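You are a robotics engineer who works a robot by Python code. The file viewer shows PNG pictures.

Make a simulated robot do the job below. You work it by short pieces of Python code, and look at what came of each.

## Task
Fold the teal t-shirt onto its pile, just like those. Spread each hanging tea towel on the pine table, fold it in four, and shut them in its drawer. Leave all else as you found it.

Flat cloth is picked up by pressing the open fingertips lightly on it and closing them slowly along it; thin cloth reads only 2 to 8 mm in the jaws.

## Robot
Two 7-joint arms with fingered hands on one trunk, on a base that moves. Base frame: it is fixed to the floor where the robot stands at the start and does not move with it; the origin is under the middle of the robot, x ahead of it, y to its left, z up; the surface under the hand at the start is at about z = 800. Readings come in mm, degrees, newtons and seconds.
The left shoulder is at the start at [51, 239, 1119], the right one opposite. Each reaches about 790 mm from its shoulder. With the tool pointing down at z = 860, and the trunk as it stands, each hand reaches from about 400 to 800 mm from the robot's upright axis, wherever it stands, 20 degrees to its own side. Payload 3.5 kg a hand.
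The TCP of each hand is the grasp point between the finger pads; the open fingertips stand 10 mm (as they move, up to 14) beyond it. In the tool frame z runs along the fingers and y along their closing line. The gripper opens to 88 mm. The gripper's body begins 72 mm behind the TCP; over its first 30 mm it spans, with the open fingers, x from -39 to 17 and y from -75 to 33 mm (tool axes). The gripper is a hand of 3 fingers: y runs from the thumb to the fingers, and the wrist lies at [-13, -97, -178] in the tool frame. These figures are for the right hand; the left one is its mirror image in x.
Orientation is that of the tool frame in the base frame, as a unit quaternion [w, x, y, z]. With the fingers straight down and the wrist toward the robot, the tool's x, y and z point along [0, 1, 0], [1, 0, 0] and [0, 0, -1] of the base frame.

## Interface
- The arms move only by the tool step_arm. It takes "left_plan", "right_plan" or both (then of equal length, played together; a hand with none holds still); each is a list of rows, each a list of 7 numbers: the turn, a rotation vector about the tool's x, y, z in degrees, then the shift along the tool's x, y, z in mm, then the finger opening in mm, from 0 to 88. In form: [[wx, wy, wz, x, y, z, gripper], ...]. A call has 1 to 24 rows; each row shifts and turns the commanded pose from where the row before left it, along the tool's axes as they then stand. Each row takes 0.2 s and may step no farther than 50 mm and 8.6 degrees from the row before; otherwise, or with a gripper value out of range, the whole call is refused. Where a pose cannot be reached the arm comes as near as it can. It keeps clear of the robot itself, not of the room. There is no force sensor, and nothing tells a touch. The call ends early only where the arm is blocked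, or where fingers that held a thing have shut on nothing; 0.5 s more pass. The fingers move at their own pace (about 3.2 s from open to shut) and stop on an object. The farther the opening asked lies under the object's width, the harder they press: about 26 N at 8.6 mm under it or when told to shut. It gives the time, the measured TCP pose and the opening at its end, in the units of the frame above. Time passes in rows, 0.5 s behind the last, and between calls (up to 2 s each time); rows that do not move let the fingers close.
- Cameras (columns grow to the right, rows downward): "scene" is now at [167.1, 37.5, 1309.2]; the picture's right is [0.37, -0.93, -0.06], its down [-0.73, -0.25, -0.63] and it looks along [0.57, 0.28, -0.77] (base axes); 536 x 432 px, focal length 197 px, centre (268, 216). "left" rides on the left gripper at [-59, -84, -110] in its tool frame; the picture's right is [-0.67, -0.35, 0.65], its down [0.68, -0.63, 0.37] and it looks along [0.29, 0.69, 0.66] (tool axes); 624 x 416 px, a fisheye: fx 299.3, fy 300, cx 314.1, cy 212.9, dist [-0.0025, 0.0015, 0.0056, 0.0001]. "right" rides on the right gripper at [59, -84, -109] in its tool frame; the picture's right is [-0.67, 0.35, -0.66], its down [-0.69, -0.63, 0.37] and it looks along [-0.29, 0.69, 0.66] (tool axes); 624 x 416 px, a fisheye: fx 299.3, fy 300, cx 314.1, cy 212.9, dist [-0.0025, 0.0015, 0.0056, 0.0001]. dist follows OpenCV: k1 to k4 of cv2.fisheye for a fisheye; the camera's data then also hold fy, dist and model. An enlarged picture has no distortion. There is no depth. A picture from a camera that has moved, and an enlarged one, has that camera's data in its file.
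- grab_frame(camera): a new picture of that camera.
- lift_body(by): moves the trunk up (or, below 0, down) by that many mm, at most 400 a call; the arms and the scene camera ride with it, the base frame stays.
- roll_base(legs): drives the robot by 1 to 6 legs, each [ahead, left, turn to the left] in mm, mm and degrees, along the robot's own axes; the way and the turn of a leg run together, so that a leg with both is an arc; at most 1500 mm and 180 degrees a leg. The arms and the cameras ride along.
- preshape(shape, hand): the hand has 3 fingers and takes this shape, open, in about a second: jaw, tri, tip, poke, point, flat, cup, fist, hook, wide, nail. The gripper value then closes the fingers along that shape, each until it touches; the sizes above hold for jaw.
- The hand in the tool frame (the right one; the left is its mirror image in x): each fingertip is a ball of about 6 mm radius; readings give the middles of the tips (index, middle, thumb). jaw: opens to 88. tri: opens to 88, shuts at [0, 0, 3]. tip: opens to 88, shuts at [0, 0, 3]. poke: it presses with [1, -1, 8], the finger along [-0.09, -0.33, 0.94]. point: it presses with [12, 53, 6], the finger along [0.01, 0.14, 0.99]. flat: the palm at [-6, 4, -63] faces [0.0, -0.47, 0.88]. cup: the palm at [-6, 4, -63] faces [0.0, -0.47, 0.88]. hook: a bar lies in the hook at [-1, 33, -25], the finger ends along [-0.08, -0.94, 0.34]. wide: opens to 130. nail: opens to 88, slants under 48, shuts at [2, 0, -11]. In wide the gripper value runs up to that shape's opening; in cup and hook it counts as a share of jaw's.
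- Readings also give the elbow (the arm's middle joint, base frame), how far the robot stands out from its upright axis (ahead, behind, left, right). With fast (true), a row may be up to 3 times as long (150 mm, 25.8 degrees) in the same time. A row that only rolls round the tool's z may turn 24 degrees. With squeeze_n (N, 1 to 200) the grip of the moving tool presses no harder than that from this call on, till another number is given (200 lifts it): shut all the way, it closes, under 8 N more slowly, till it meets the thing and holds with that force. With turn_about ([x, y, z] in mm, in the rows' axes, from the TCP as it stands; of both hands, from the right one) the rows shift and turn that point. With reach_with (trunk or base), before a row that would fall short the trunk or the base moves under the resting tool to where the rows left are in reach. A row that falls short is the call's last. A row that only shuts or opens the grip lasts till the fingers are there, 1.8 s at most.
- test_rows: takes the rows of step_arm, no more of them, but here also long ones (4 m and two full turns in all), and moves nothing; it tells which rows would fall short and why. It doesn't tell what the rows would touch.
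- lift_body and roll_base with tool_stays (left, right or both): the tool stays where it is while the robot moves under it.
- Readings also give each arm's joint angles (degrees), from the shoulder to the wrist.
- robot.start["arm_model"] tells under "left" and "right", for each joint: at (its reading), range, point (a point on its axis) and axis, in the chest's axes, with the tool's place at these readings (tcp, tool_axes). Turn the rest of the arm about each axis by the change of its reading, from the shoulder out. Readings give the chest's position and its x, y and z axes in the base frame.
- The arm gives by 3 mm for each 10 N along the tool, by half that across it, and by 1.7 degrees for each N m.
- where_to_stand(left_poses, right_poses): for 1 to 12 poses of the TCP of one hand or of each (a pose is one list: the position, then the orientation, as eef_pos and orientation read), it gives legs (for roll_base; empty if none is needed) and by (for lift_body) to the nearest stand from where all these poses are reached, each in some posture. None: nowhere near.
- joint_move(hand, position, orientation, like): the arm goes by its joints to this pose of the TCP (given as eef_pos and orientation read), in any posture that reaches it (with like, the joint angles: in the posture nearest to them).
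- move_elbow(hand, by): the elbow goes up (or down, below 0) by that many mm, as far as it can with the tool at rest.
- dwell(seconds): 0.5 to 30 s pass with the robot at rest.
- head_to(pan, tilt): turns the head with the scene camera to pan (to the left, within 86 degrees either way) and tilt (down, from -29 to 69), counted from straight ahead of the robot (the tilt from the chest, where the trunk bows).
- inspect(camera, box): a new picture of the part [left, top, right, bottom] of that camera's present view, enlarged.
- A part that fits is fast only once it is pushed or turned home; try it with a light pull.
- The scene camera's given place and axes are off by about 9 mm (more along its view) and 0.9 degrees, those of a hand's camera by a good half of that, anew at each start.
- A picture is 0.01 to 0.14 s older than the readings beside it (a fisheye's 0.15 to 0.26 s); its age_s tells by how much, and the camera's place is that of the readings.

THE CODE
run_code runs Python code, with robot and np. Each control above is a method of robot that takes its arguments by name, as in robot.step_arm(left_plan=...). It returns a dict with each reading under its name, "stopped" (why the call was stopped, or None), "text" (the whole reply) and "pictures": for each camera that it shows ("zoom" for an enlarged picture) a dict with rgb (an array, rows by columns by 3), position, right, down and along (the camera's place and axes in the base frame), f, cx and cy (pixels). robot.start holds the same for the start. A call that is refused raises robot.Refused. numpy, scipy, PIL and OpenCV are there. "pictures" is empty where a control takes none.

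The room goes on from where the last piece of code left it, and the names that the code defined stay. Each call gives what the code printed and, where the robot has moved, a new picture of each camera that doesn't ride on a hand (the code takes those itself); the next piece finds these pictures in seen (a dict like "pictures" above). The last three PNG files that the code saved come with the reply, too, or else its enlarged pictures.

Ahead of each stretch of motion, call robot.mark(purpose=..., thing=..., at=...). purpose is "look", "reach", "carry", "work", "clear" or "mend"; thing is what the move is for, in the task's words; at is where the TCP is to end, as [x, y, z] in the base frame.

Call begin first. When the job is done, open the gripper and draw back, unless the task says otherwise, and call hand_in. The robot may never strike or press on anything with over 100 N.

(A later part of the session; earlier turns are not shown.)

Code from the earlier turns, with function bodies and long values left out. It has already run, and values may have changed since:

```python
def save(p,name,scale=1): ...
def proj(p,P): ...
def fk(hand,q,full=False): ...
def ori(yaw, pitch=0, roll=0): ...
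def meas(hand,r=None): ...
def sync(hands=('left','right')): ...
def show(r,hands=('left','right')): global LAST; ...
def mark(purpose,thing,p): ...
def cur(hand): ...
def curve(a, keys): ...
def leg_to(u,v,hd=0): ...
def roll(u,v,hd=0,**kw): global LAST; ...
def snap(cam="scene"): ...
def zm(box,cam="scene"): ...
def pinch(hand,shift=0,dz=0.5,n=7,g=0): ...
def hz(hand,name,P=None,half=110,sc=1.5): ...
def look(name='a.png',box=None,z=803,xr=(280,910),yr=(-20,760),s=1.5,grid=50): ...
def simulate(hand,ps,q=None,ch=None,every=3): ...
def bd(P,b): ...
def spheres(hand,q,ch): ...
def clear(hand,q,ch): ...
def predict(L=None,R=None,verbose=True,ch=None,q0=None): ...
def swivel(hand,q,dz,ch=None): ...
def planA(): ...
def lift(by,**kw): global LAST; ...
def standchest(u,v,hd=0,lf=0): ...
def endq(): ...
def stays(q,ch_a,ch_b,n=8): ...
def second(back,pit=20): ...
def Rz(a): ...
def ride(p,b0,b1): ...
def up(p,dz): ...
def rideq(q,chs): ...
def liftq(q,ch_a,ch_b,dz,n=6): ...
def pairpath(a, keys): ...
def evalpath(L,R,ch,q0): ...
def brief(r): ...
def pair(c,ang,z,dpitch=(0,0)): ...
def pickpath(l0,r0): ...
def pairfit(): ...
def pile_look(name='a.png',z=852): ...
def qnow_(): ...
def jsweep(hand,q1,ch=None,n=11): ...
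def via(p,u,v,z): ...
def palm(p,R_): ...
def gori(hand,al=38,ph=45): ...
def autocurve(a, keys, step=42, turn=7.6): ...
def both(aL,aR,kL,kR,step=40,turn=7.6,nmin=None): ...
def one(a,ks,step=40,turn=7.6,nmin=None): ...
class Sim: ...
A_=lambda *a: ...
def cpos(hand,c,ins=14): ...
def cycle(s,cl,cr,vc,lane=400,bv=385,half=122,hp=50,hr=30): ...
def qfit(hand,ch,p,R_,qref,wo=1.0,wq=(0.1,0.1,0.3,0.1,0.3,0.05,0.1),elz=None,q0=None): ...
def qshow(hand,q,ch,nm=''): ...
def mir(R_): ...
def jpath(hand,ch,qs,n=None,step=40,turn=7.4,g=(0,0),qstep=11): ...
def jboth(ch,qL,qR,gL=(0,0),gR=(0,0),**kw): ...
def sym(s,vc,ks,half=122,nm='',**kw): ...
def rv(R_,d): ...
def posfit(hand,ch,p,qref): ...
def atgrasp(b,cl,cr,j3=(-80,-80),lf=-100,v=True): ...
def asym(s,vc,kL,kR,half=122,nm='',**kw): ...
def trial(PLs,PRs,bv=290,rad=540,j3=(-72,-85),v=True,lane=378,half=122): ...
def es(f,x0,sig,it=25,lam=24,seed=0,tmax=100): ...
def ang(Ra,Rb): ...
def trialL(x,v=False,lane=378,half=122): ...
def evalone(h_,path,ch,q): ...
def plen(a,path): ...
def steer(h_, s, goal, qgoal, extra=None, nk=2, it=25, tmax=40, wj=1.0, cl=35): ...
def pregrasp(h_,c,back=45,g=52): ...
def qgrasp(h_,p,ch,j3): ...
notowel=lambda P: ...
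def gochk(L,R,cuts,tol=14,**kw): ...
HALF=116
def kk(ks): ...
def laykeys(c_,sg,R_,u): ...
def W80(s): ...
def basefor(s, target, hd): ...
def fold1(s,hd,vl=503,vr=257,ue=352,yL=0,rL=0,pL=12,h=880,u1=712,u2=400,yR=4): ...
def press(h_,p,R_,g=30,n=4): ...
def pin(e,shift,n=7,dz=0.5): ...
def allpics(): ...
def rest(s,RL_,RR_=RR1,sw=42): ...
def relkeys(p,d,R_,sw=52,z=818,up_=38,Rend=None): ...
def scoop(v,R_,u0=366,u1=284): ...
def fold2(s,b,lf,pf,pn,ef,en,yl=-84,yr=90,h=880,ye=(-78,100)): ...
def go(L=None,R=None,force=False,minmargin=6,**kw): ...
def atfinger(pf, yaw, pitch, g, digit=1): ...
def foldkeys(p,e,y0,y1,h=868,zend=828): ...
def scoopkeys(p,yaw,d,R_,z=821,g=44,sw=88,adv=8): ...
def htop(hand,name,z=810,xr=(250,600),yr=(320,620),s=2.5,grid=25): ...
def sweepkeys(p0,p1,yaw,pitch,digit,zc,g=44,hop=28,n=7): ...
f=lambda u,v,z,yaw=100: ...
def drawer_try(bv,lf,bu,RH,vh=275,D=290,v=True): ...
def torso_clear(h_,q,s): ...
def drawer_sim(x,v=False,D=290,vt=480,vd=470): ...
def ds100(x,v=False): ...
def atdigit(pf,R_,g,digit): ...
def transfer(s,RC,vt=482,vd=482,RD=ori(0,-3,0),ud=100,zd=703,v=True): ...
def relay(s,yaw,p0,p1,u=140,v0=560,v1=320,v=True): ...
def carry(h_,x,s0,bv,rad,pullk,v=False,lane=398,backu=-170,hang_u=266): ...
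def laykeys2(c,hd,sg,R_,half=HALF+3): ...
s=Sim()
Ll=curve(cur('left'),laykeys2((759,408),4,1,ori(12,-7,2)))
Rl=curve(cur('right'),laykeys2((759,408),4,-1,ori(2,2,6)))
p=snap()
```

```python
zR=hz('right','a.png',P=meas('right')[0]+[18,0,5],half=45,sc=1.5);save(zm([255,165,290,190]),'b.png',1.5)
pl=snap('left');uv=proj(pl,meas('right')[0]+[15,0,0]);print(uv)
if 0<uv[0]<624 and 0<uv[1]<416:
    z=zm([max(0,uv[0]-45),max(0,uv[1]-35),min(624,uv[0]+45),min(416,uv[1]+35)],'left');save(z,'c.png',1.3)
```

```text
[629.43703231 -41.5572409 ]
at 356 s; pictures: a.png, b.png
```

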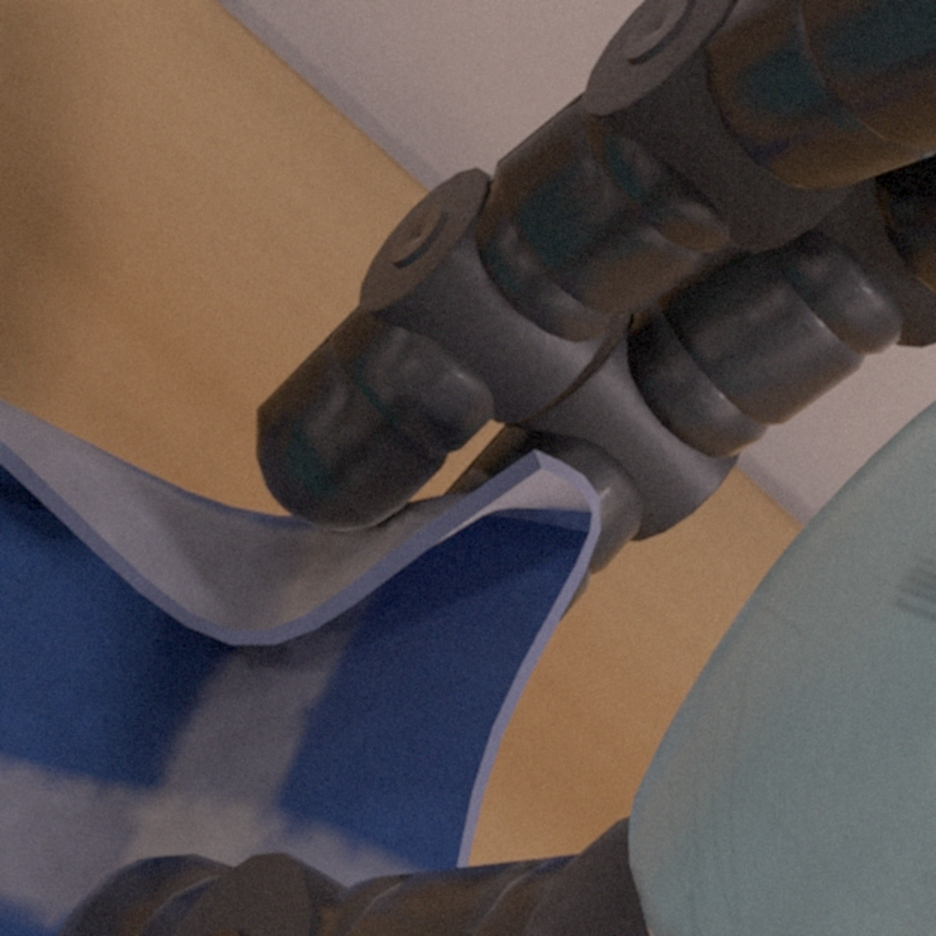

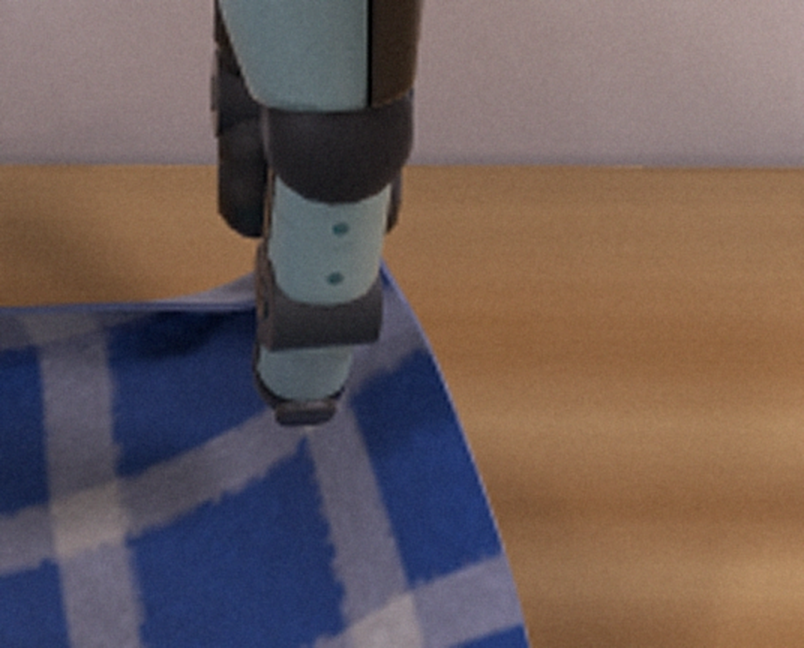

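```python
Rt=ori(2,-5,4)
kR=[(3,)+atdigit((786,284,818),Rt,26,-1),(2,)+atdigit((785,284,807),Rt,26,-1),(7,)+atdigit((785,284,807),Rt,62,-1)]
Rr_=curve(cur('right'),kR)
s=Sim();s.arms(None,Rr_,'thumb pin');print(W80(s),Rr_[-1][0].round())
for yw in (10,-15,-35):
  for pt in (1,):
    for u0 in (450,490):
        s=Sim(v=False);R_=ori(yw,pt,0);R2_=ori(yw-4,pt,0)
        s.keys([(A_(u0+60,480,850),R_,36),(A_(u0,460,824),R_,36),(A_(u0,460,809.5),R_,36),(A_(u0-28,504,809.5),R2_,36)],None);Q=np.array(s.e['Q']['left'])
        print(yw,u0,brief(s.e),W80(s),Q[-1].round().tolist(),np.abs(Q[:,5]).min().round(),spheres('left',Q[-1],s.ch())[0][0].round());qshow('left',Q[-1],s.ch())
```

```text
thumb pin[12]: err 16.7 margin 8 dq 10 clear (49, 'hump') aa 84 | l [89, 35, -24, 52, 66, -106, 62] el [453, 600, 954] | r [110, 12, -81, 17, 100, -62, 49] el [454, 143, 1001]
{'hump': 49} [822. 285. 806.]
10 450 {'err': np.float64(54.4), 'margin': 1, 'dq': 19, 'clear': ('table', -22)} {'table': -22, 'blue': -19, 'bluetop': 39} [48.0, 53.0, -17.0, 143.0, 121.0, -163.0, 141.0] 115.0 [187. 573. 966.]
 l [48, 53, -17, 143, 121, -163, 141] p [462, 505, 805] ypr [ 7. -9.  1.] z [-0.16  0.   -0.99] y [ 0.98  0.12 -0.16] el [317, 736, 844] (-22, 'upper', 'table')
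10 490 {'err': np.float64(24.4), 'margin': 1, 'dq': 18, 'clear': ('table', -49)} {'table': -49, 'blue': -30, 'bluetop': 55} [45.0, 47.0, -14.0, 143.0, 111.0, -163.0, 133.0] 115.0 [185. 570. 961.]
 l [45, 47, -14, 143, 111, -163, 133] p [480, 504, 807] ypr [ 6. -3.  1.] z [-0.06  0.   -1.  ] y [ 0.99  0.11 -0.06] el [310, 720, 817] (-49, 'upper', 'table')
-15 450 {'err': np.float64(43.9), 'margin': 1, 'dq': 34, 'clear': ('table', -65)} {'table': -65, 'blue': -3, 'bluetop': 41} [35.0, 33.0, 7.0, 143.0, 122.0, -162.0, 96.0] 114.0 [175. 563. 948.]
 l [35, 33, 7, 143, 122, -162, 96] p [453, 510, 805] ypr [-21.  -6.  -4.] z [-0.13 -0.03 -0.99] y [ 0.93 -0.36 -0.11] el [270, 680, 759] (-46, 'upper', 'table')
-15 490 {'err': np.float64(14.9), 'margin': 1, 'dq': 34, 'clear': ('table', -65)} {'table': -65, 'blue': -17, 'bluetop': 47} [35.0, 39.0, 2.0, 143.0, 100.0, -141.0, 81.0] 113.0 [175. 567. 951.]
 l [35, 39, 2, 143, 100, -141, 81] p [473, 506, 808] ypr [-20.  -1.  -1.] z [-0.03 -0.01 -1.  ] y [ 0.94 -0.34 -0.03] el [270, 702, 774] (-46, 'upper', 'table')
-35 450 {'err': np.float64(23.2), 'margin': 1, 'dq': 49, 'clear': ('table', -65)} {'table': -65, 'blue': -17, 'bluetop': 7} [25.0, 72.0, 0.0, 143.0, 99.0, -86.0, 46.0] 86.0 [162. 590. 976.]
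 l [25, 72, 0, 143, 99, -86, 46] p [438, 511, 808] ypr [-41.  -1.  -4.] z [-0.05 -0.04 -1.  ] y [ 0.76 -0.65 -0.02] el [221, 812, 902] (7, 'upper', 'bluetop')
-35 490 {'err': np.float64(0.0), 'margin': 2, 'dq': 18, 'clear': ('blue', -53)} {'table': -49, 'blue': -53, 'bluetop': 21} [31.0, 51.0, 3.0, 142.0, 100.0, -113.0, 51.0] 112.0 [169. 578. 958.]
 l [31, 51, 3, 142, 100, -113, 51] p [462, 504, 810] ypr [-39.   1.  -0.] z [ 0.01 -0.01 -1.  ] y [ 0.78 -0.63  0.02] el [247, 754, 812] (-53, 'upper', 'blue')
at 356 s; pictures: none, as the robot has not moved
```

```python
for yw in (10,-5,-20,-35):
  for u0 in (570,600):
        s=Sim(v=False);R_=ori(yw,1,0);R2_=ori(yw-4,1,0)
        s.keys([(A_(u0+60,495,850),R_,40),(A_(u0,478,824),R_,40),(A_(u0,478,809.5),R_,40),(A_(u0-6,524,809.5),R2_,40)],None);Q=np.array(s.e['Q']['left'])
        print(yw,u0,brief(s.e),W80(s),np.abs(Q[:,5]).min().round());qshow('left',Q[-1],s.ch())
        s.v=True;s.keys([(A_(u0+30,528,845),R2_,30),(A_(812,550,823),ori(1,1,0),28),(A_(812,550,809),ori(1,1,0),28)],None)
for b in ((27,296,-0.2),(38,320,0),(38,320,3)):
    s=Sim(v=False);s.body(b);s.v=True;s.keys(None,[(A_(825,300,830),ori(2,2,4),28),(A_(825,300,809),ori(2,2,4),28)],str(b))
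```

```text
10 570 {'err': np.float64(0.0), 'margin': 16, 'dq': 17, 'clear': ('table', -34)} {'table': -34, 'blue': -23, 'bluetop': 51} 114.0
 l [48, 49, -14, 128, 82, -131, 99] p [564, 524, 810] ypr [6. 1. 0.] z [ 0.02  0.   -1.  ] y [0.99 0.1  0.02] el [322, 724, 832] (-34, 'upper', 'table')
arms[9]: err 0.0 margin 19 dq 15 clear (-17, 'table') aa 117 | l [80, 34, -17, 53, 57, -86, 41] el [439, 613, 913] | r [109, 23, -71, 40, 85, -69, 64] el [465, 87, 1017]
10 600 {'err': np.float64(0.0), 'margin': 23, 'dq': 18, 'clear': ('table', -31)} {'table': -31, 'blue': -14} 113.0
 l [51, 48, -15, 121, 78, -127, 94] p [594, 524, 810] ypr [6. 1. 0.] z [ 0.02  0.   -1.  ] y [0.99 0.1  0.02] el [336, 714, 835] (-31, 'upper', 'table')
arms[8]: err 0.0 margin 26 dq 15 clear (-15, 'table') aa 121 | l [81, 35, -18, 53, 58, -85, 41] el [439, 615, 914] | r [109, 23, -71, 40, 85, -69, 64] el [465, 87, 1017]
-5 570 {'err': np.float64(0.0), 'margin': 17, 'dq': 17, 'clear': ('table', -33)} {'table': -33, 'blue': -29, 'bluetop': 38} 112.0
 l [45, 51, -10, 127, 82, -117, 76] p [564, 524, 810] ypr [-9.  1.  0.] z [ 0.02 -0.   -1.  ] y [ 0.99 -0.16  0.02] el [307, 737, 834] (-32, 'upper', 'table')
arms[9]: err 0.0 margin 20 dq 15 clear (-15, 'table') aa 120 | l [80, 35, -17, 53, 57, -86, 41] el [439, 613, 913] | r [109, 23, -71, 40, 85, -69, 64] el [465, 87, 1017]
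-5 600 {'err': np.float64(0.0), 'margin': 24, 'dq': 18, 'clear': ('table', -29)} {'table': -29, 'blue': -21, 'bluetop': 48} 112.0
 l [48, 50, -11, 120, 80, -114, 72] p [594, 524, 810] ypr [-9.  1.  0.] z [ 0.02 -0.   -1.  ] y [ 0.99 -0.16  0.02] el [323, 727, 838] (-28, 'upper', 'table')
arms[8]: err 0.0 margin 27 dq 15 clear (-12, 'table') aa 121 | l [81, 35, -18, 53, 58, -85, 41] el [439, 614, 914] | r [109, 23, -71, 40, 85, -69, 64] el [465, 87, 1017]
-20 570 {'err': np.float64(0.0), 'margin': 19, 'dq': 17, 'clear': ('table', -36)} {'table': -36, 'blue': -32, 'bluetop': 34} 109.0
 l [43, 51, -5, 124, 88, -109, 55] p [564, 524, 810] ypr [-24.   1.   0.] z [ 0.02 -0.01 -1.  ] y [ 0.91 -0.41  0.02] el [299, 741, 832] (-34, 'upper', 'table')
arms[9]: err 0.0 margin 24 dq 14 clear (-17, 'table') aa 124 | l [80, 34, -17, 53, 57, -86, 40] el [439, 612, 912] | r [109, 23, -71, 40, 85, -69, 64] el [465, 87, 1017]
-20 600 {'err': np.float64(0.0), 'margin': 26, 'dq': 13, 'clear': ('table', -30)} {'table': -30, 'blue': -23, 'bluetop': 42} 106.0
 l [47, 51, -8, 117, 86, -106, 51] p [594, 524, 810] ypr [-24.   1.   0.] z [ 0.02 -0.01 -1.  ] y [ 0.91 -0.41  0.02] el [317, 733, 838] (-28, 'upper', 'table')
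arms[8]: err 0.0 margin 30 dq 15 clear (-11, 'table') aa 121 | l [81, 35, -18, 53, 58, -86, 41] el [439, 614, 914] | r [109, 23, -71, 40, 85, -69, 64] el [465, 87, 1017]
-35 570 {'err': np.float64(0.0), 'margin': 23, 'dq': 10, 'clear': ('table', -35)} {'table': -35, 'blue': -31, 'bluetop': 33} 105.0
 l [43, 52, -3, 119, 96, -105, 36] p [564, 524, 809] ypr [-39.   1.   0.] z [ 0.01 -0.01 -1.  ] y [ 0.78 -0.63  0.02] el [299, 742, 834] (-32, 'upper', 'table')
arms[9]: err 0.0 margin 28 dq 13 clear (-15, 'table') aa 124 | l [80, 35, -17, 53, 57, -86, 41] el [439, 613, 913] | r [109, 23, -71, 40, 85, -69, 64] el [465, 87, 1017]
-35 600 {'err': np.float64(0.0), 'margin': 30, 'dq': 10, 'clear': ('table', -29)} {'table': -29, 'blue': -22, 'bluetop': 42} 103.0
 l [47, 51, -6, 112, 95, -103, 32] p [594, 524, 809] ypr [-39.   1.   0.] z [ 0.01 -0.01 -1.  ] y [ 0.78 -0.63  0.02] el [318, 734, 840] (-26, 'upper', 'table')
arms[9]: err 0.0 margin 36 dq 12 clear (-9, 'table') aa 124 | l [81, 35, -18, 53, 58, -85, 41] el [439, 615, 914] | r [109, 23, -71, 40, 85, -69, 64] el [465, 87, 1017]
(27, 296, -0.2)[2]: err 6.6 margin 9 dq 26 clear (45, 'hump') aa 71 | l [88, 35, -24, 52, 65, -104, 61] el [452, 601, 950] | r [109, 7, -71, 11, 86, -58, 47] el [446, 167, 996]
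(38, 320, 0)[2]: err 0.0 margin 31 dq 4 clear (44, 'hump') aa 94 | l [88, 35, -24, 52, 65, -104, 61] el [462, 626, 950] | r [106, 19, -72, 33, 82, -64, 60] el [474, 128, 994]
(38, 320, 3)[3]: err 0.0 margin 41 dq 6 clear (47, 'hump') aa 118 | l [88, 35, -24, 52, 65, -104, 61] el [446, 648, 950] | r [104, 28, -73, 44, 81, -66, 67] el [489, 105, 995]
at 356 s; pictures: none, as the robot has not moved
```

```python
for Rt,tu,g in ((ori(2,-3,4),772,66),(ori(8,-3,10),772,66),(ori(15,-3,12),772,66),(ori(8,-2,14),778,66)):
    kR=[(3,)+atdigit((tu+2,278,818),Rt,26,-1),(2,)+atdigit((tu,278,807),Rt,26,-1),(7,)+atdigit((tu,278,807),Rt,g,-1)]
    Rr_=curve(cur('right'),kR);s=Sim();s.arms(None,Rr_,'thumb pin');e=Rr_[-1]
    print('   ',e[0].round(),'index',(e[0]+e[1]@[5,g/2+6,2.5]).round(1),'middle',(e[0]+e[1]@[-9,g/2+6,2.5]).round(1))
for lf in (-100,-140,-180): print(lf,standchest(27,296,0,lf)[0].round(), (standchest(27,296,0,lf)[0]+standchest(27,296,0,lf)[1]@fk('right',qnow_()['right'],True)[2][1]).round())
```

```text
thumb pin[12]: err 2.3 margin 9 dq 10 clear (46, 'hump') aa 88 | l [89, 35, -24, 52, 66, -106, 62] el [453, 600, 954] | r [109, 9, -68, 11, 90, -65, 45] el [450, 158, 1000]
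    [811. 279. 807.] index [849.7 285.7 803.3] middle [850.1 271.7 802.3]
thumb pin[12]: err 1.1 margin 9 dq 13 clear (38, 'hump') aa 94 | l [89, 35, -24, 52, 66, -106, 62] el [453, 600, 954] | r [108, 11, -63, 11, 95, -62, 34] el [453, 147, 998]
    [811. 283. 807.] index [848.5 293.7 803.8] middle [850.3 280.1 801.4]
thumb pin[12]: err 4.7 margin 9 dq 13 clear (35, 'hump') aa 97 | l [89, 35, -24, 52, 66, -106, 62] el [453, 600, 954] | r [107, 12, -60, 11, 100, -62, 24] el [455, 141, 997]
    [810. 288. 807.] index [846.  302.9 804. ] middle [849.4 289.6 801. ]
thumb pin[12]: err 2.0 margin 9 dq 11 clear (34, 'hump') aa 96 | l [89, 35, -24, 52, 66, -106, 62] el [453, 600, 954] | r [107, 12, -61, 11, 97, -59, 32] el [455, 140, 996]
    [817. 283. 808.] index [854.6 293.7 805.5] middle [856.3 280.2 802.1]
-100 [ 103.  296. 1007.] [ 164.   62. 1013.]
-140 [120. 296. 959.] [182.  62. 961.]
-180 [137. 296. 911.] [199.  62. 909.]
at 356 s; pictures: none, as the robot has not moved
```

```python
Rt=ori(2,12,4)
kR=[(3,)+atdigit((785,281,818),Rt,26,-1),(2,)+atdigit((783,281,807.5),Rt,28,-1),(7,)+atdigit((783,281,807.5),Rt,64,-1),(1,)+atdigit((783,281,807.5),Rt,64,-1)]
Rr_=curve(cur('right'),kR);s=Sim();s.arms(None,Rr_,'thumb pin');e=Rr_[-1];g=64
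print('   ',e[0].round(),'index',(e[0]+e[1]@[5,g/2+6,2.5]).round(1),'middle',(e[0]+e[1]@[-9,g/2+6,2.5]).round(1))
mark('mend','blue tea towel: corner caught between two fingers',e[0])
go(None,Rr_)
zR=hz('right','a.png',half=120,sc=1.2);q=look('b.png',xr=(250,900),yr=(150,650),s=1.4)
```

```text
thumb pin[13]: err 0.0 margin 44 dq 6 clear (43, 'hump') aa 89 | l [89, 35, -24, 52, 66, -106, 62] el [453, 600, 954] | r [105, 25, -77, 47, 68, -58, 74] el [465, 75, 994]
    [820. 282. 818.] index [857.  288.6 823.6] middle [857.7 274.6 822.7]
t 359.3 stopped None | base [ 27. 296.] -0.2 chest [ 102.  294. 1004.] tilt 19.6
  left [789.2 537.7 848.9] ypr [11.8 -7.1  2.1] open 24.7 elbow [447. 601. 950.] q [89, 35, -24, 52, 66, -106, 62] ('err', array([-0.8,  0.2,  0.9]))
  right [818.3 281.2 818.3] ypr [ 2.1 12.2  4.1] open 64.3 elbow [461.  68. 999.] q [106, 26, -79, 50, 69, -58, 76] ('err', array([-1.4, -0.9,  0.5]))
  >> ["right joints allow a turn about the tool's z of: [30.0, -40.0]"]
at 359 s; pictures: scene, a.png, b.png
```

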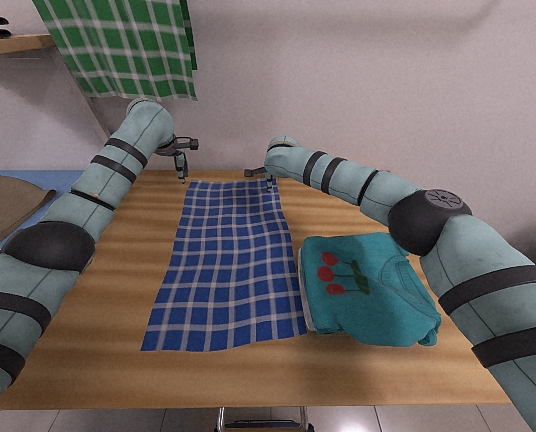

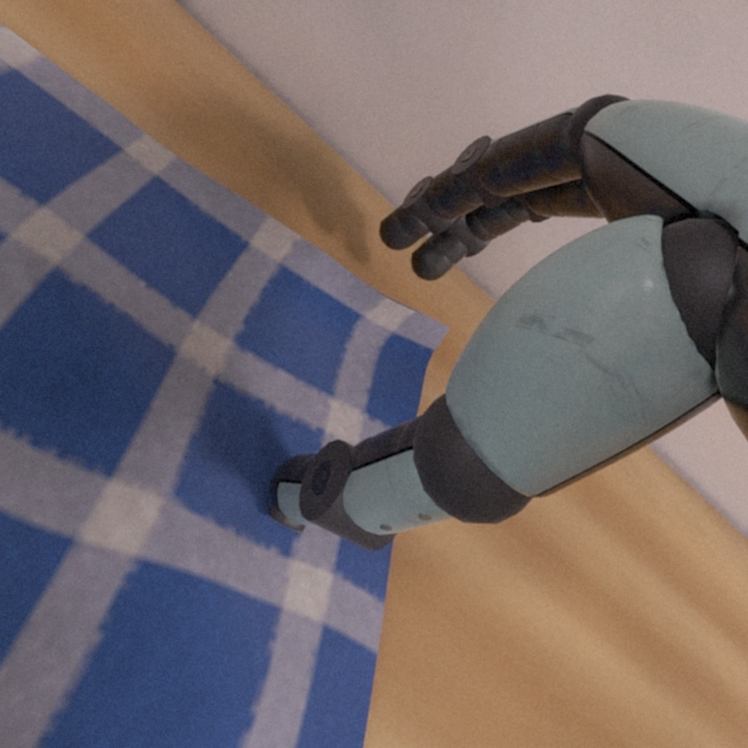

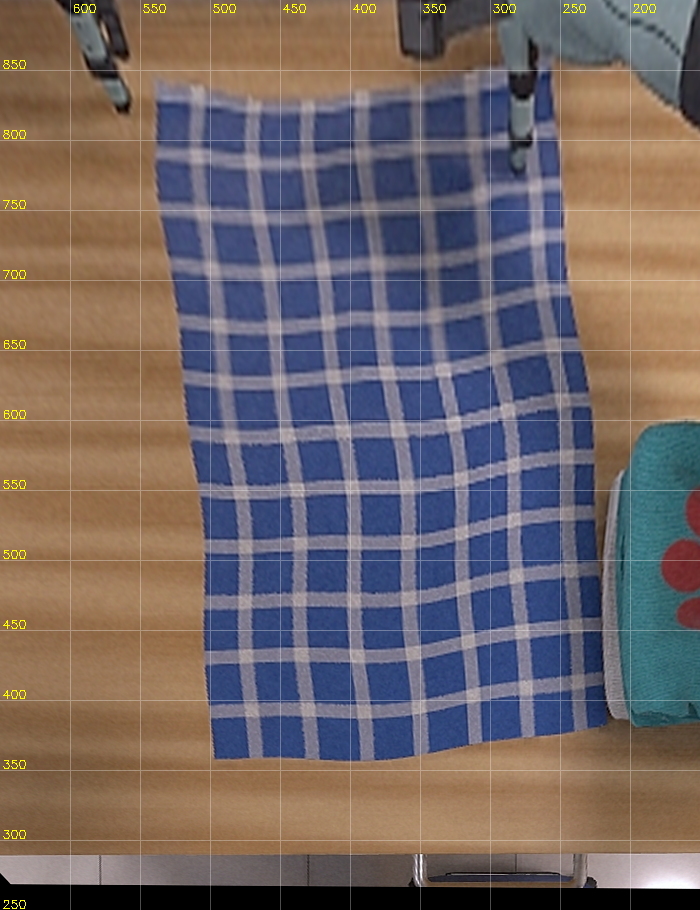

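```python
def simfold1(bP,tgt,hd,lf2=None,v=True,eL=(391.5,477.5),eR=(412,242.5),pL=(823,521),pR=(835,282),oL=(4,0,0),oR=(4,0,-2)):
    s=Sim(v=v)
    s.keys([(A_(800,525,848),ori(6,-2,0),22)],[(A_(815,275,848),ori(2,4,2),22)],'rise')
    s.body(bP,nm='step')
    s.keys([(A_(*pL,823),ori(0,1,0),22),(A_(*pL,809),ori(0,1,0),22)],[(A_(*pR,823),ori(4,1,0),22),(A_(*pR,809),ori(4,1,0),22)],'press')
    s.keys([(A_(pL[0]-55,pL[1]-4,880),ori(2,4,0),0)],[(A_(pR[0]-52,pR[1]-4,880),ori(4,5,0),0)],'up')
    b=basefor(s,tgt,hd);s.body(b,nm='back %s'%b.round())
    if lf2 is not None: s.body(lf=lf2,stay=('left','right'),nm='lift')
    s.keys([(A_(*eL,821),ori(*oL),0),(A_(eL[0]-35,eL[1]-3,817),ori(*oL),30),(A_(eL[0]-35,eL[1]-3,855),ori(*oL),30)],[(A_(*eR,821),ori(*oR),0),(A_(eR[0]-35,eR[1]-3,817),ori(*oR),30),(A_(eR[0]-35,eR[1]-3,855),ori(*oR),30)],'down')
    print(W80(s));return s
for bP,tg_,hd,lf2 in (((38,318,2.5),(455,364),5,None),((38,318,2.5),(470,364),7,None),((38,318,2.5),(455,364),7,0)):
    s=simfold1(bP,tg_,hd,lf2);print()
```

```text
rise[2]: err 0.0 margin 34 dq 8 clear (56, 'hump') aa 83 | l [86, 36, -24, 56, 64, -97, 55] el [448, 608, 939] | r [110, 21, -75, 36, 84, -67, 62] el [463, 100, 1017]
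step: err 0.0 margin 34 dq 0 clear (64, 'upper', 'hump') aa 999 | l [86, 36, -24, 56, 64, -97, 55] el [444, 649, 939] | r [110, 21, -75, 36, 84, -67, 62] el [484, 142, 1017]
press[3]: err 0.0 margin 32 dq 7 clear (50, 'hump') aa 79 | l [87, 29, -28, 48, 58, -82, 45] el [452, 612, 932] | r [106, 24, -75, 34, 85, -65, 56] el [486, 122, 999]
up[3]: err 0.0 margin 48 dq 16 clear (53, 'table') aa 77 | l [82, 35, -24, 76, 65, -104, 64] el [437, 653, 919] | r [109, 41, -77, 69, 83, -77, 80] el [483, 42, 1043]
back [-278.  252.    5.]: err 0.0 margin 58 dq 0 clear (41, 'upper', 'white') aa 999 | l [82, 35, -24, 76, 65, -104, 64] el [106, 605, 919] | r [109, 41, -77, 69, 83, -77, 80] el [178, -4, 1043]
down[5]: err 0.0 margin 43 dq 10 clear (-6, 'white') aa 66 | l [71, 40, -22, 99, 77, -121, 81] el [73, 638, 881] | r [110, 48, -81, 93, 88, -90, 101] el [171, -38, 1054]
{'pile': 14, 'white': -6, 'hump': 29}

rise[2]: err 0.0 margin 34 dq 8 clear (56, 'hump') aa 83 | l [86, 36, -24, 56, 64, -97, 55] el [448, 608, 939] | r [110, 21, -75, 36, 84, -67, 62] el [463, 100, 1017]
step: err 0.0 margin 34 dq 0 clear (64, 'upper', 'hump') aa 999 | l [86, 36, -24, 56, 64, -97, 55] el [444, 649, 939] | r [110, 21, -75, 36, 84, -67, 62] el [484, 142, 1017]
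press[3]: err 0.0 margin 32 dq 7 clear (50, 'hump') aa 79 | l [87, 29, -28, 48, 58, -82, 45] el [452, 612, 932] | r [106, 24, -75, 34, 85, -65, 56] el [486, 122, 999]
up[3]: err 0.0 margin 48 dq 16 clear (53, 'table') aa 77 | l [82, 35, -24, 76, 65, -104, 64] el [437, 653, 919] | r [109, 41, -77, 69, 83, -77, 80] el [483, 42, 1043]
back [-259.  227.    7.]: err 0.0 margin 58 dq 0 clear (50, 'upper', 'white') aa 999 | l [82, 35, -24, 76, 65, -104, 64] el [112, 592, 919] | r [109, 41, -77, 69, 83, -77, 80] el [206, -14, 1043]
down[5]: err 0.0 margin 42 dq 10 clear (-7, 'white') aa 66 | l [70, 41, -22, 102, 79, -121, 81] el [71, 635, 879] | r [111, 48, -82, 97, 89, -93, 108] el [199, -48, 1059]
{'pile': 14, 'white': -7, 'hump': 29}

rise[2]: err 0.0 margin 34 dq 8 clear (56, 'hump') aa 83 | l [86, 36, -24, 56, 64, -97, 55] el [448, 608, 939] | r [110, 21, -75, 36, 84, -67, 62] el [463, 100, 1017]
step: err 0.0 margin 34 dq 0 clear (64, 'upper', 'hump') aa 999 | l [86, 36, -24, 56, 64, -97, 55] el [444, 649, 939] | r [110, 21, -75, 36, 84, -67, 62] el [484, 142, 1017]
press[3]: err 0.0 margin 32 dq 7 clear (50, 'hump') aa 79 | l [87, 29, -28, 48, 58, -82, 45] el [452, 612, 932] | r [106, 24, -75, 34, 85, -65, 56] el [486, 122, 999]
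up[3]: err 0.0 margin 48 dq 16 clear (53, 'table') aa 77 | l [82, 35, -24, 76, 65, -104, 64] el [437, 653, 919] | r [109, 41, -77, 69, 83, -77, 80] el [483, 42, 1043]
back [-274.  227.    7.]: err 0.0 margin 58 dq 0 clear (45, 'upper', 'white') aa 999 | l [82, 35, -24, 76, 65, -104, 64] el [97, 592, 919] | r [109, 41, -77, 69, 83, -77, 80] el [191, -14, 1043]
lift: err 0.0 margin 41 dq 0 clear (55, 'upper', 'white') aa 999 | l [72, 27, -32, 54, 52, -75, 50] el [53, 558, 1018] | r [93, 24, -81, 43, 76, -57, 65] el [141, 40, 1096]
down[5]: err 0.0 margin 43 dq 13 clear (14, 'pile') aa 66 | l [58, 33, -31, 80, 58, -90, 61] el [7, 603, 969] | r [91, 34, -86, 75, 74, -75, 96] el [144, -16, 1105]
{'pile': 14, 'white': 38, 'hump': 29}
at 359 s; pictures: none, as the robot has not moved
```

```python
def simfold1(bP,tgt,hd,dz=100,v=True,eL=(391.5,477.5),eR=(412,242.5),pL=(823,521),pR=(835,282),oL=(4,0,0),oR=(4,0,-2)):
    s=Sim(v=v)
    s.keys([(A_(785,525,848),ori(4,1,0),22)],[(A_(812,275,848),ori(2,4,2),22)],'rise')
    s.q['left']=np.array(swivel('left',s.q['left'],dz,s.ch()));
    if v: qshow('left',s.q['left'],s.ch())
    s.body(bP,nm='step')
    s.keys([(A_(*pL,823),ori(0,1,0),22),(A_(*pL,809),ori(0,1,0),22)],[(A_(*pR,823),ori(4,1,0),22),(A_(*pR,809),ori(4,1,0),22)],'press')
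    s.keys([(A_(pL[0]-55,pL[1]-4,880),ori(2,4,0),0)],[(A_(pR[0]-52,pR[1]-4,880),ori(4,5,0),0)],'up')
    b=basefor(s,tgt,hd);s.body(b,nm='back %s'%b.round())
    s.keys([(A_(*eL,821),ori(*oL),0),(A_(eL[0]-35,eL[1]-3,817),ori(*oL),30),(A_(eL[0]-35,eL[1]-3,855),ori(*oL),30)],[(A_(*eR,821),ori(*oR),0),(A_(eR[0]-35,eR[1]-3,817),ori(*oR),30),(A_(eR[0]-35,eR[1]-3,855),ori(*oR),30)],'down')
    if v: print(W80(s))
    return s
for dz in (80,120):
    try: sF=simfold1((38,318,2.5),(480,366),4,dz);print()
    except Exception as e: print(e)
```

```text
rise[2]: err 0.0 margin 37 dq 8 clear (54, 'table') aa 86 | l [80, 38, -23, 67, 64, -98, 58] el [435, 629, 920] | r [110, 22, -75, 39, 84, -67, 64] el [464, 94, 1017]
 l [95, 53, -61, 68, 83, -78, 65] p [785, 525, 848] ypr [4. 1. 0.] z [ 0.02  0.   -1.  ] y [1.   0.07 0.02] el [433, 667, 1001] (97, 'upper', 'shelf')
step: err 0.0 margin 36 dq 0 clear (65, 'upper', 'hump') aa 999 | l [95, 53, -61, 68, 83, -78, 65] el [426, 708, 1001] | r [110, 22, -75, 38, 84, -67, 64] el [484, 137, 1017]
press[3]: err 0.0 margin 32 dq 12 clear (50, 'hump') aa 79 | l [96, 39, -62, 48, 80, -69, 51] el [455, 637, 981] | r [106, 24, -75, 34, 85, -65, 56] el [486, 122, 999]
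up[3]: err 0.0 margin 48 dq 16 clear (62, 'hump') aa 77 | l [98, 52, -62, 77, 82, -82, 72] el [432, 698, 1013] | r [109, 41, -77, 69, 83, -77, 80] el [483, 42, 1043]
back [-255.  267.    4.]: err 0.0 margin 61 dq 0 clear (69, 'palm', 'pile') aa 999 | l [98, 52, -62, 77, 82, -82, 72] el [128, 658, 1013] | r [109, 41, -77, 69, 83, -77, 80] el [197, 3, 1043]
down[5]: err 0.0 margin 37 dq 10 clear (14, 'pile') aa 66 | l [94, 65, -64, 107, 86, -92, 94] el [89, 712, 1018] | r [110, 50, -81, 99, 88, -91, 105] el [185, -43, 1058]
{'pile': 14, 'post2': 29, 'hump': 29}

rise[2]: err 0.0 margin 37 dq 8 clear (54, 'table') aa 86 | l [80, 38, -23, 67, 64, -98, 58] el [435, 629, 920] | r [110, 22, -75, 39, 84, -67, 64] el [464, 94, 1017]
 l [105, 56, -81, 68, 90, -67, 65] p [785, 525, 848] ypr [4. 1. 0.] z [ 0.02  0.   -1.  ] y [1.   0.07 0.02] el [432, 667, 1041] (67, 'upper', 'shelf')
step: err 0.0 margin 36 dq 0 clear (42, 'upper', 'shelf') aa 999 | l [105, 56, -81, 68, 90, -67, 65] el [425, 707, 1041] | r [110, 22, -75, 38, 84, -67, 64] el [484, 137, 1017]
press[3]: err 0.0 margin 32 dq 12 clear (50, 'hump') aa 79 | l [103, 41, -79, 49, 90, -61, 51] el [456, 638, 1009] | r [106, 24, -75, 34, 85, -65, 56] el [486, 122, 999]
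up[3]: err 0.0 margin 48 dq 16 clear (32, 'shelf') aa 77 | l [109, 56, -82, 77, 87, -70, 73] el [428, 697, 1059] | r [109, 41, -77, 69, 83, -77, 80] el [483, 42, 1043]
back [-255.  267.    4.]: err 0.0 margin 61 dq 0 clear (37, 'upper', 'shelf') aa 999 | l [109, 56, -82, 77, 87, -70, 73] el [125, 657, 1059] | r [109, 41, -77, 69, 83, -77, 80] el [197, 3, 1043]
down[5]: err 0.0 margin 37 dq 10 clear (14, 'pile') aa 66 | l [109, 68, -85, 107, 86, -78, 95] el [86, 706, 1073] | r [110, 50, -81, 99, 88, -91, 105] el [185, -43, 1058]
{'pile': 14, 'shelf': 16, 'post2': 30, 'hump': 29}
at 359 s; pictures: none, as the robot has not moved
```

```python
sF=simfold1((38,318,2.5),(480,366),4,75,v=False)
def simfold2(s0,b,yl=-86,yr=94,v=True,pn=(382,482),pf=(572,494),dn=(-22,88),df=(-22,74)):
    s=Sim(s0,v=v);pn,pf,dn,df=map(np.array,(pn,pf,dn,df));W={}
    def k(kl,kr,nm):
        s.keys(kl,kr,nm)
        for a,x in s.e['W'].items(): W[a]=min(W.get(a,999),x)
        W['j6']=min(W.get('j6',999),min(np.abs(np.array(Q)[:,5]).min() for Q in s.e['Q'].values()))
    s.body(b,nm='fwd')
    k([(A_(*pf,860),ori(yl,0,0),26),(A_(*pf,810),ori(yl,0,0),26)],[(A_(pn[0],pn[1]-30,870),ori(yr,0,0),26),(A_(*pn,810),ori(yr,0,0),26)],'to pinch')
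    qf,qn=pf+df,pn+dn
    k([(A_(*qf,817),ori(yl-4,0,0),0)],[(A_(*qn,817),ori(yr-4,0,0),0)],'drag')
    ef,en=qf-[0,232],qn-[0,232]
    k([(A_(qf[0],qf[1]-55,868),ori(yl-4,0,0),0),(A_(ef[0],ef[1]+55,868),ori(yl-4,0,0),0),(A_(*ef,826),ori(yl-4,0,0),0),(A_(ef[0],ef[1]-40,822),ori(yl-4,0,0),30)],[(A_(qn[0],qn[1]-55,868),ori(yr-4,0,0),0),(A_(en[0],en[1]+55,868),ori(yr-4,0,0),0),(A_(*en,826),ori(yr-4,0,0),0),(A_(en[0],en[1]-40,822),ori(yr-4,0,0),30)],'over')
    print(b,{a:round(x) for a,x in W.items() if x<60},s.worst)
    return s
print(sF.b,[sF.p[h_][0] for h_ in sF.p])
s=simfold2(sF,(-138,302,0))
for b in ((-170,302,0),(-138,270,0),(-170,280,4),(-200,280,4),(-138,340,0),(-160,320,-5)): s=simfold2(sF,b,v=False)
```

```text
[-255.16620978  267.22174329    4.        ] [array([356.5, 474.5, 855. ]), array([377. , 239.5, 855. ])]
fwd: err 0.0 margin 37 dq 0 clear (40, 'upper', 'post2') aa 999 | l [92, 64, -61, 107, 86, -93, 94] el [237, 721, 1011] | r [110, 50, -81, 99, 88, -91, 105] el [279, -38, 1058]
to pinch[15]: err 0.1 margin 28 dq 12 clear (33, 'hump') aa 75 | l [94, 38, -44, 30, 133, -105, -45] el [291, 606, 977] | r [101, 15, -65, 70, 112, -72, -4] el [294, 121, 967]
drag[3]: err 0.0 margin 23 dq 7 clear (41, 'hump') aa 53 | l [91, 46, -41, 33, 139, -115, -46] el [276, 650, 976] | r [108, 0, -66, 53, 109, -68, 0] el [267, 206, 983]
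over[10]: err 0.0 margin 23 dq 10 clear (26, 'pile') aa 64 | l [101, 20, -48, 31, 125, -94, -35] el [299, 506, 982] | r [89, 50, -60, 106, 115, -72, 2] el [269, -65, 968]
(-138, 302, 0) {'pile': 26, 'hump': 33} {'err': np.float64(0.1), 'margin': 23, 'dq': 12, 'clear': 26, 'aa': np.float64(52.78686121657083)}
(-170, 302, 0) {'pile': 26, 'hump': 47} {'err': np.float64(17.4), 'margin': 3, 'dq': 18, 'clear': 26, 'aa': np.float64(35.62559848945742)}
(-138, 270, 0) {'pile': 26, 'hump': 40} {'err': np.float64(0.2), 'margin': 13, 'dq': 14, 'clear': 26, 'aa': np.float64(28.23764321067094)}
(-170, 280, 4) {'pile': 26, 'hump': 47} {'err': np.float64(29.7), 'margin': 3, 'dq': 17, 'clear': 26, 'aa': np.float64(33.57682322224514)}
(-200, 280, 4) {'pile': 26, 'post2': 60, 'hump': 47} {'err': np.float64(50.2), 'margin': 3, 'dq': 30, 'clear': 26, 'aa': np.float64(39.391279926237985)}
(-138, 340, 0) {'pile': 26, 'hump': 31} {'err': np.float64(0.7), 'margin': 9, 'dq': 14, 'clear': 26, 'aa': np.float64(73.39805957849683)}
(-160, 320, -5) {'pile': 26, 'hump': 44} {'err': np.float64(0.1), 'margin': 14, 'dq': 13, 'clear': 26, 'aa': np.float64(53.47302467238487)}
at 359 s; pictures: none, as the robot has not moved
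```

```python
Lr,Rr_=both(cur('left'),cur('right'),[(A_(785,520,848),ori(3,1,0),22)],[(A_(812,262,848),ori(2,4,2),22)],nmin=[4])
mark('clear','blue tea towel, spread on the pine table',Rr_[-1][0])
go(Lr,Rr_,quiet=True)
mark('reach','blue tea towel: far corners',(835,282,809))
r=robot.move_elbow(hand='left',by=75);LAST=r;sync();show(r)
r=roll(38,318,2.5)
q=look('a.png',xr=(250,900),yr=(150,650),s=1.6)
pl=htop('left','b.png',z=803,xr=(740,900),yr=(430,600),s=4.5,grid=20);pr=htop('right','c.png',z=803,xr=(740,900),yr=(210,380),s=4.5,grid=20)
```

```text
t 362.6 stopped None | base [ 27. 296.] -0.2 chest [ 101.  295. 1005.] tilt 19.6
  left [784.6 520.6 847.9] ypr [ 3.   1.  -0.1] open 22.1 elbow [ 427.  666. 1003.] q [96, 54, -62, 68, 83, -78, 64] ('err', array([0., 0., 0.]))
  right [811.9 261.7 847.6] ypr [2.  4.2 2. ] open 20.6 elbow [ 461.   75. 1018.] q [109, 26, -74, 43, 83, -68, 66] ('err', array([0., 0., 0.]))
t 364.0 stopped None | base [ 37. 313.] 2.5 chest [ 113.  320. 1005.] tilt 19.6
  left [784.3 578.3 847.8] ypr [ 5.7  1.  -0.1] open 22.1 elbow [ 421.  707. 1002.] q [96, 53, -62, 68, 83, -78, 64] ('err', array([0., 0., 0.]))
  right [824.  321.3 848. ] ypr [4.8 4.2 2. ] open 20.6 elbow [ 482.  118. 1019.] q [109, 26, -74, 43, 83, -68, 66] ('err', array([0., 0., 0.]))
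at 364 s; pictures: scene, a.png, b.png, c.png
```

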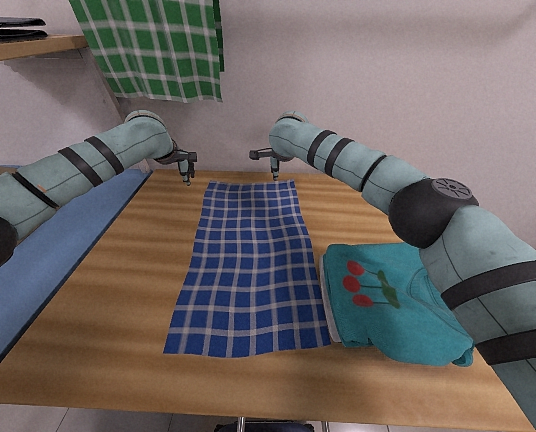

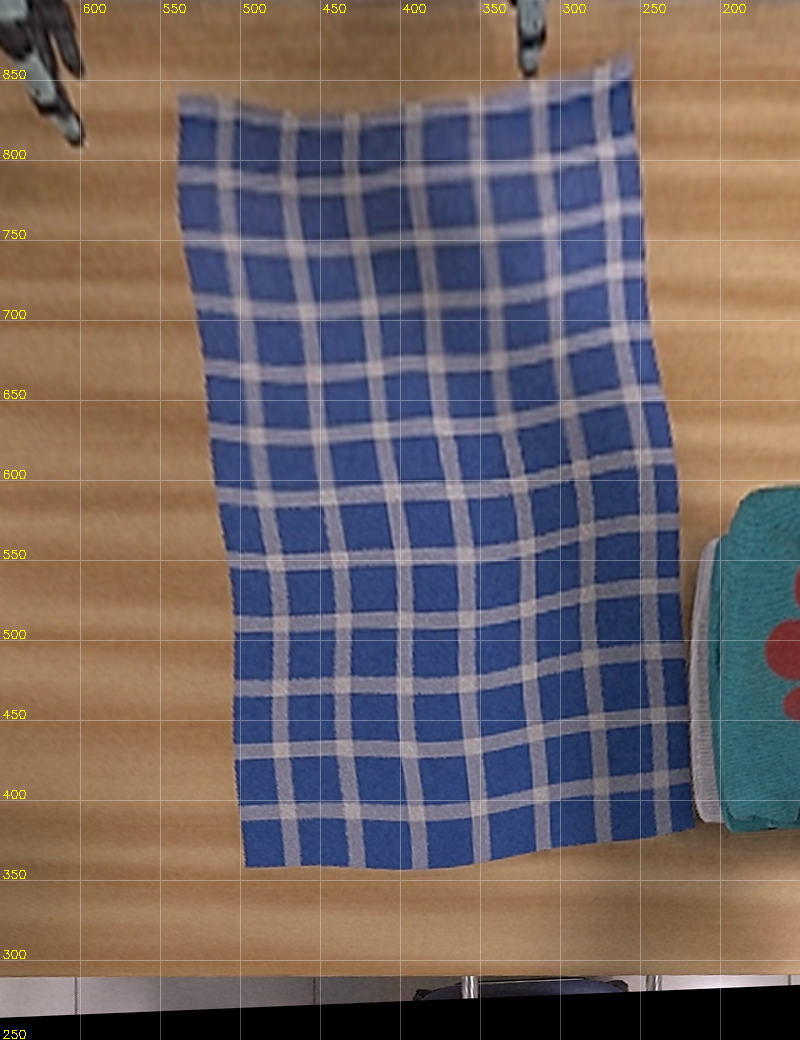

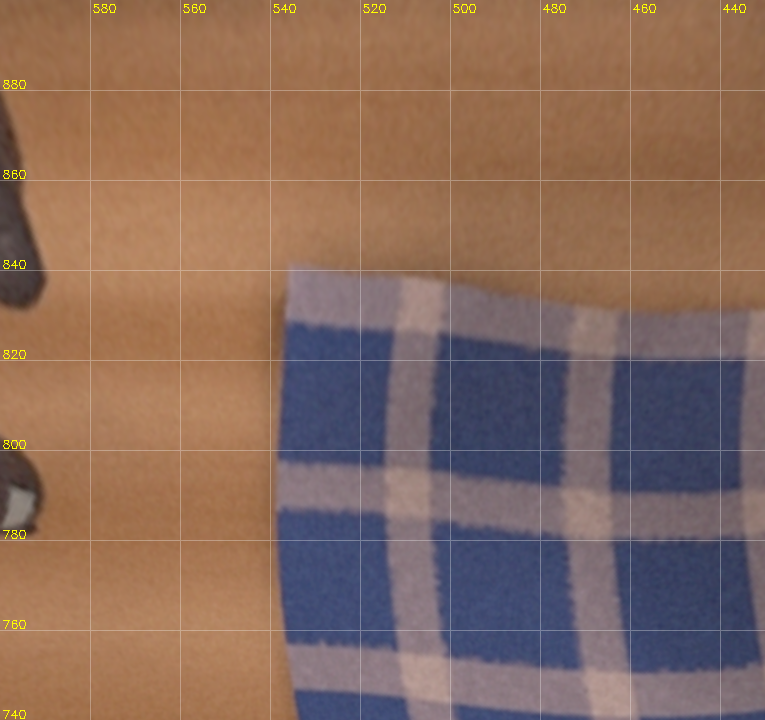

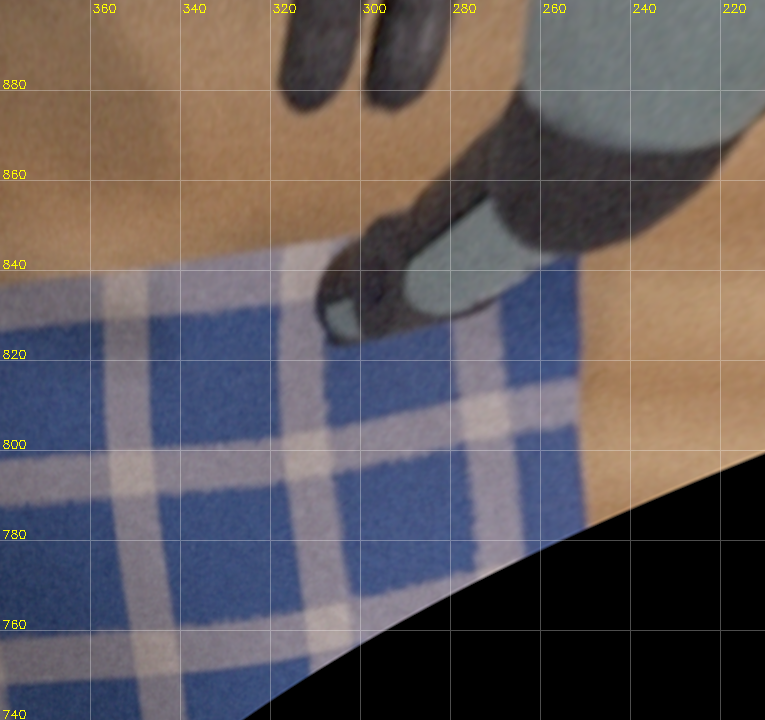

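```python
PL_=(818,517,809);PR_=(833,277,809);oL_=ori(0,1,0);oR_=ori(6,1,0)
Lp=press('left',PL_,oL_,g=22,n=4);Rp=press('right',PR_,oR_,g=22,n=4)
Lp+=pin(Lp[-1],-9,n=5);Rp+=pin(Rp[-1],-9,n=5);Lp+=[Lp[-1]];Rp+=[Rp[-1]]
s=Sim();s.arms(Lp,Rp,'pinch')
mark('reach','blue tea towel: far corners',PR_)
go(Lp,Rp)
zL=hz('left','a.png',half=60,sc=1.1);zR=hz('right','b.png',half=60,sc=1.1)
```

```text
pinch[13]: err 0.0 margin 34 dq 6 clear (49, 'hump') aa 84 | l [95, 42, -63, 56, 80, -70, 55] el [448, 651, 981] | r [104, 28, -74, 43, 84, -67, 59] el [487, 94, 999]
t 367.8 stopped None | base [ 37. 313.] 2.4 chest [ 112.  319. 1005.] tilt 19.5
  left [809.1 516.4 810.3] ypr [ 0.1  1.1 -0.2] open 0.0 elbow [444. 653. 981.] q [96, 42, -62, 56, 79, -71, 56] ('err', array([ 0.1, -0.6,  0.8]))
  right [824.1 275.7 809.8] ypr [6.1 1.2 0.1] open 1.2 elbow [483.  89. 999.] q [104, 30, -73, 46, 83, -68, 60] ('err', array([ 0. , -0.4,  0.3]))
  >> ["left joints allow a turn about the tool's z of: [40.0, -50.0]", "right joints allow a turn about the tool's z of: [30.0, -40.0]"]
at 368 s; pictures: scene, a.png, b.png
```

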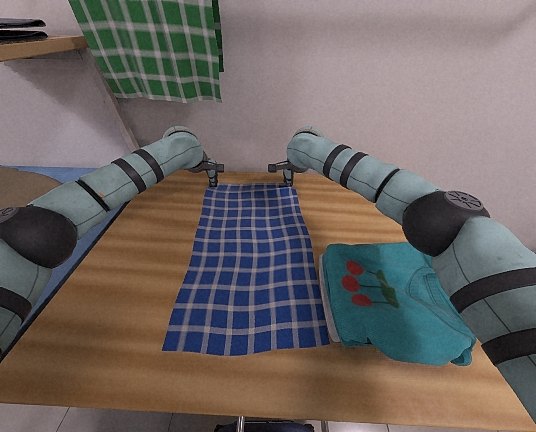

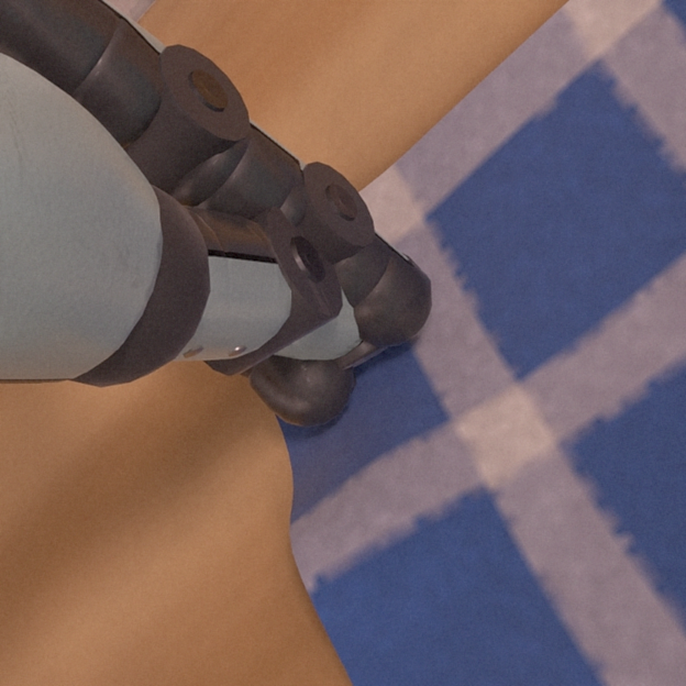

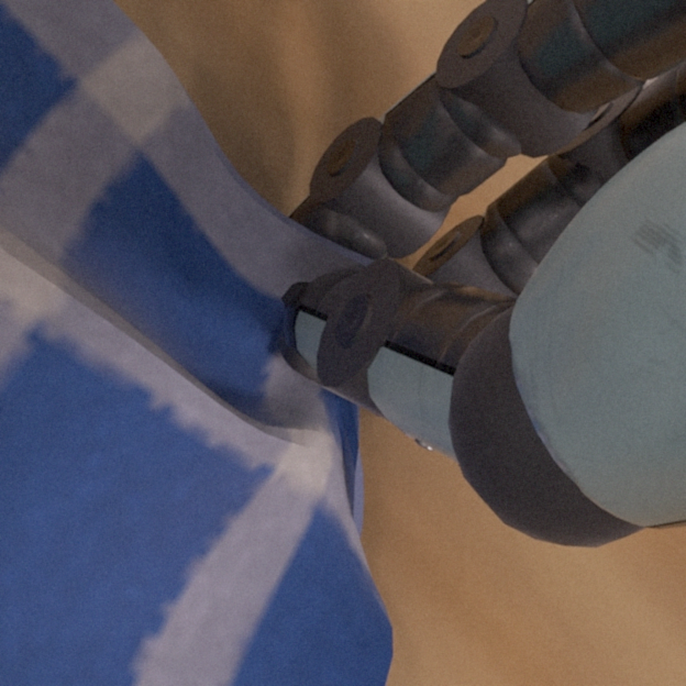

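```python
save(zm([195,165,235,195]),'a.png',1.3);save(zm([270,165,310,195]),'b.png',1.3)
pl=htop('left','c.png',z=803,xr=(740,900),yr=(430,600),s=4.5,grid=20)
print(LAST['text'])
```

```text
t: 367.8
left_eef_pos: [757.9, 588.9, 810.3]
left_orientation: [0.008, 0.673, 0.74, 0.006]
left_opening: 0.0
left_shape: jaw
left_fingertips: [[-5.4, 1.2, 2.7], [8.3, 0.0, 3.1], [0.7, 4.2, 1.0]]
left_joint angles: [95.8, 41.6, -61.8, 56.2, 79.1, -71.3, 56.4]
left_elbow: [382.0, 691.0, 981.0]
right_eef_pos: [795.1, 350.6, 809.8]
right_orientation: [0.006, 0.633, 0.774, 0.009]
right_opening: 1.2
right_shape: jaw
right_fingertips: [[5.6, 4.7, 2.7], [-10.2, 4.0, 1.8], [-0.6, -0.4, -2.0]]
right_joint angles: [104.1, 30.0, -73.0, 45.7, 82.7, -67.5, 60.1]
right_elbow: [473.0, 133.0, 999.0]
left joints allow a turn about the tool's z of: [40.0, -50.0]
right joints allow a turn about the tool's z of: [30.0, -40.0]
trunk travel left (down, up): [-97.0, 358.0]
robot x, y, heading: [8.2, 315.5, 7.7]
stands out: [820.0, 250.0, 390.0, 320.0]
chest position: [82.0, 328.3, 1005.1]
chest axes: [[0.9334, 0.1302, -0.3343], [-0.1383, 0.9904, -0.0003], [0.331, 0.0465, 0.9425]]
head pan, tilt: [0.0, 25.1]
at 371 s; pictures: a.png, b.png, c.png
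```

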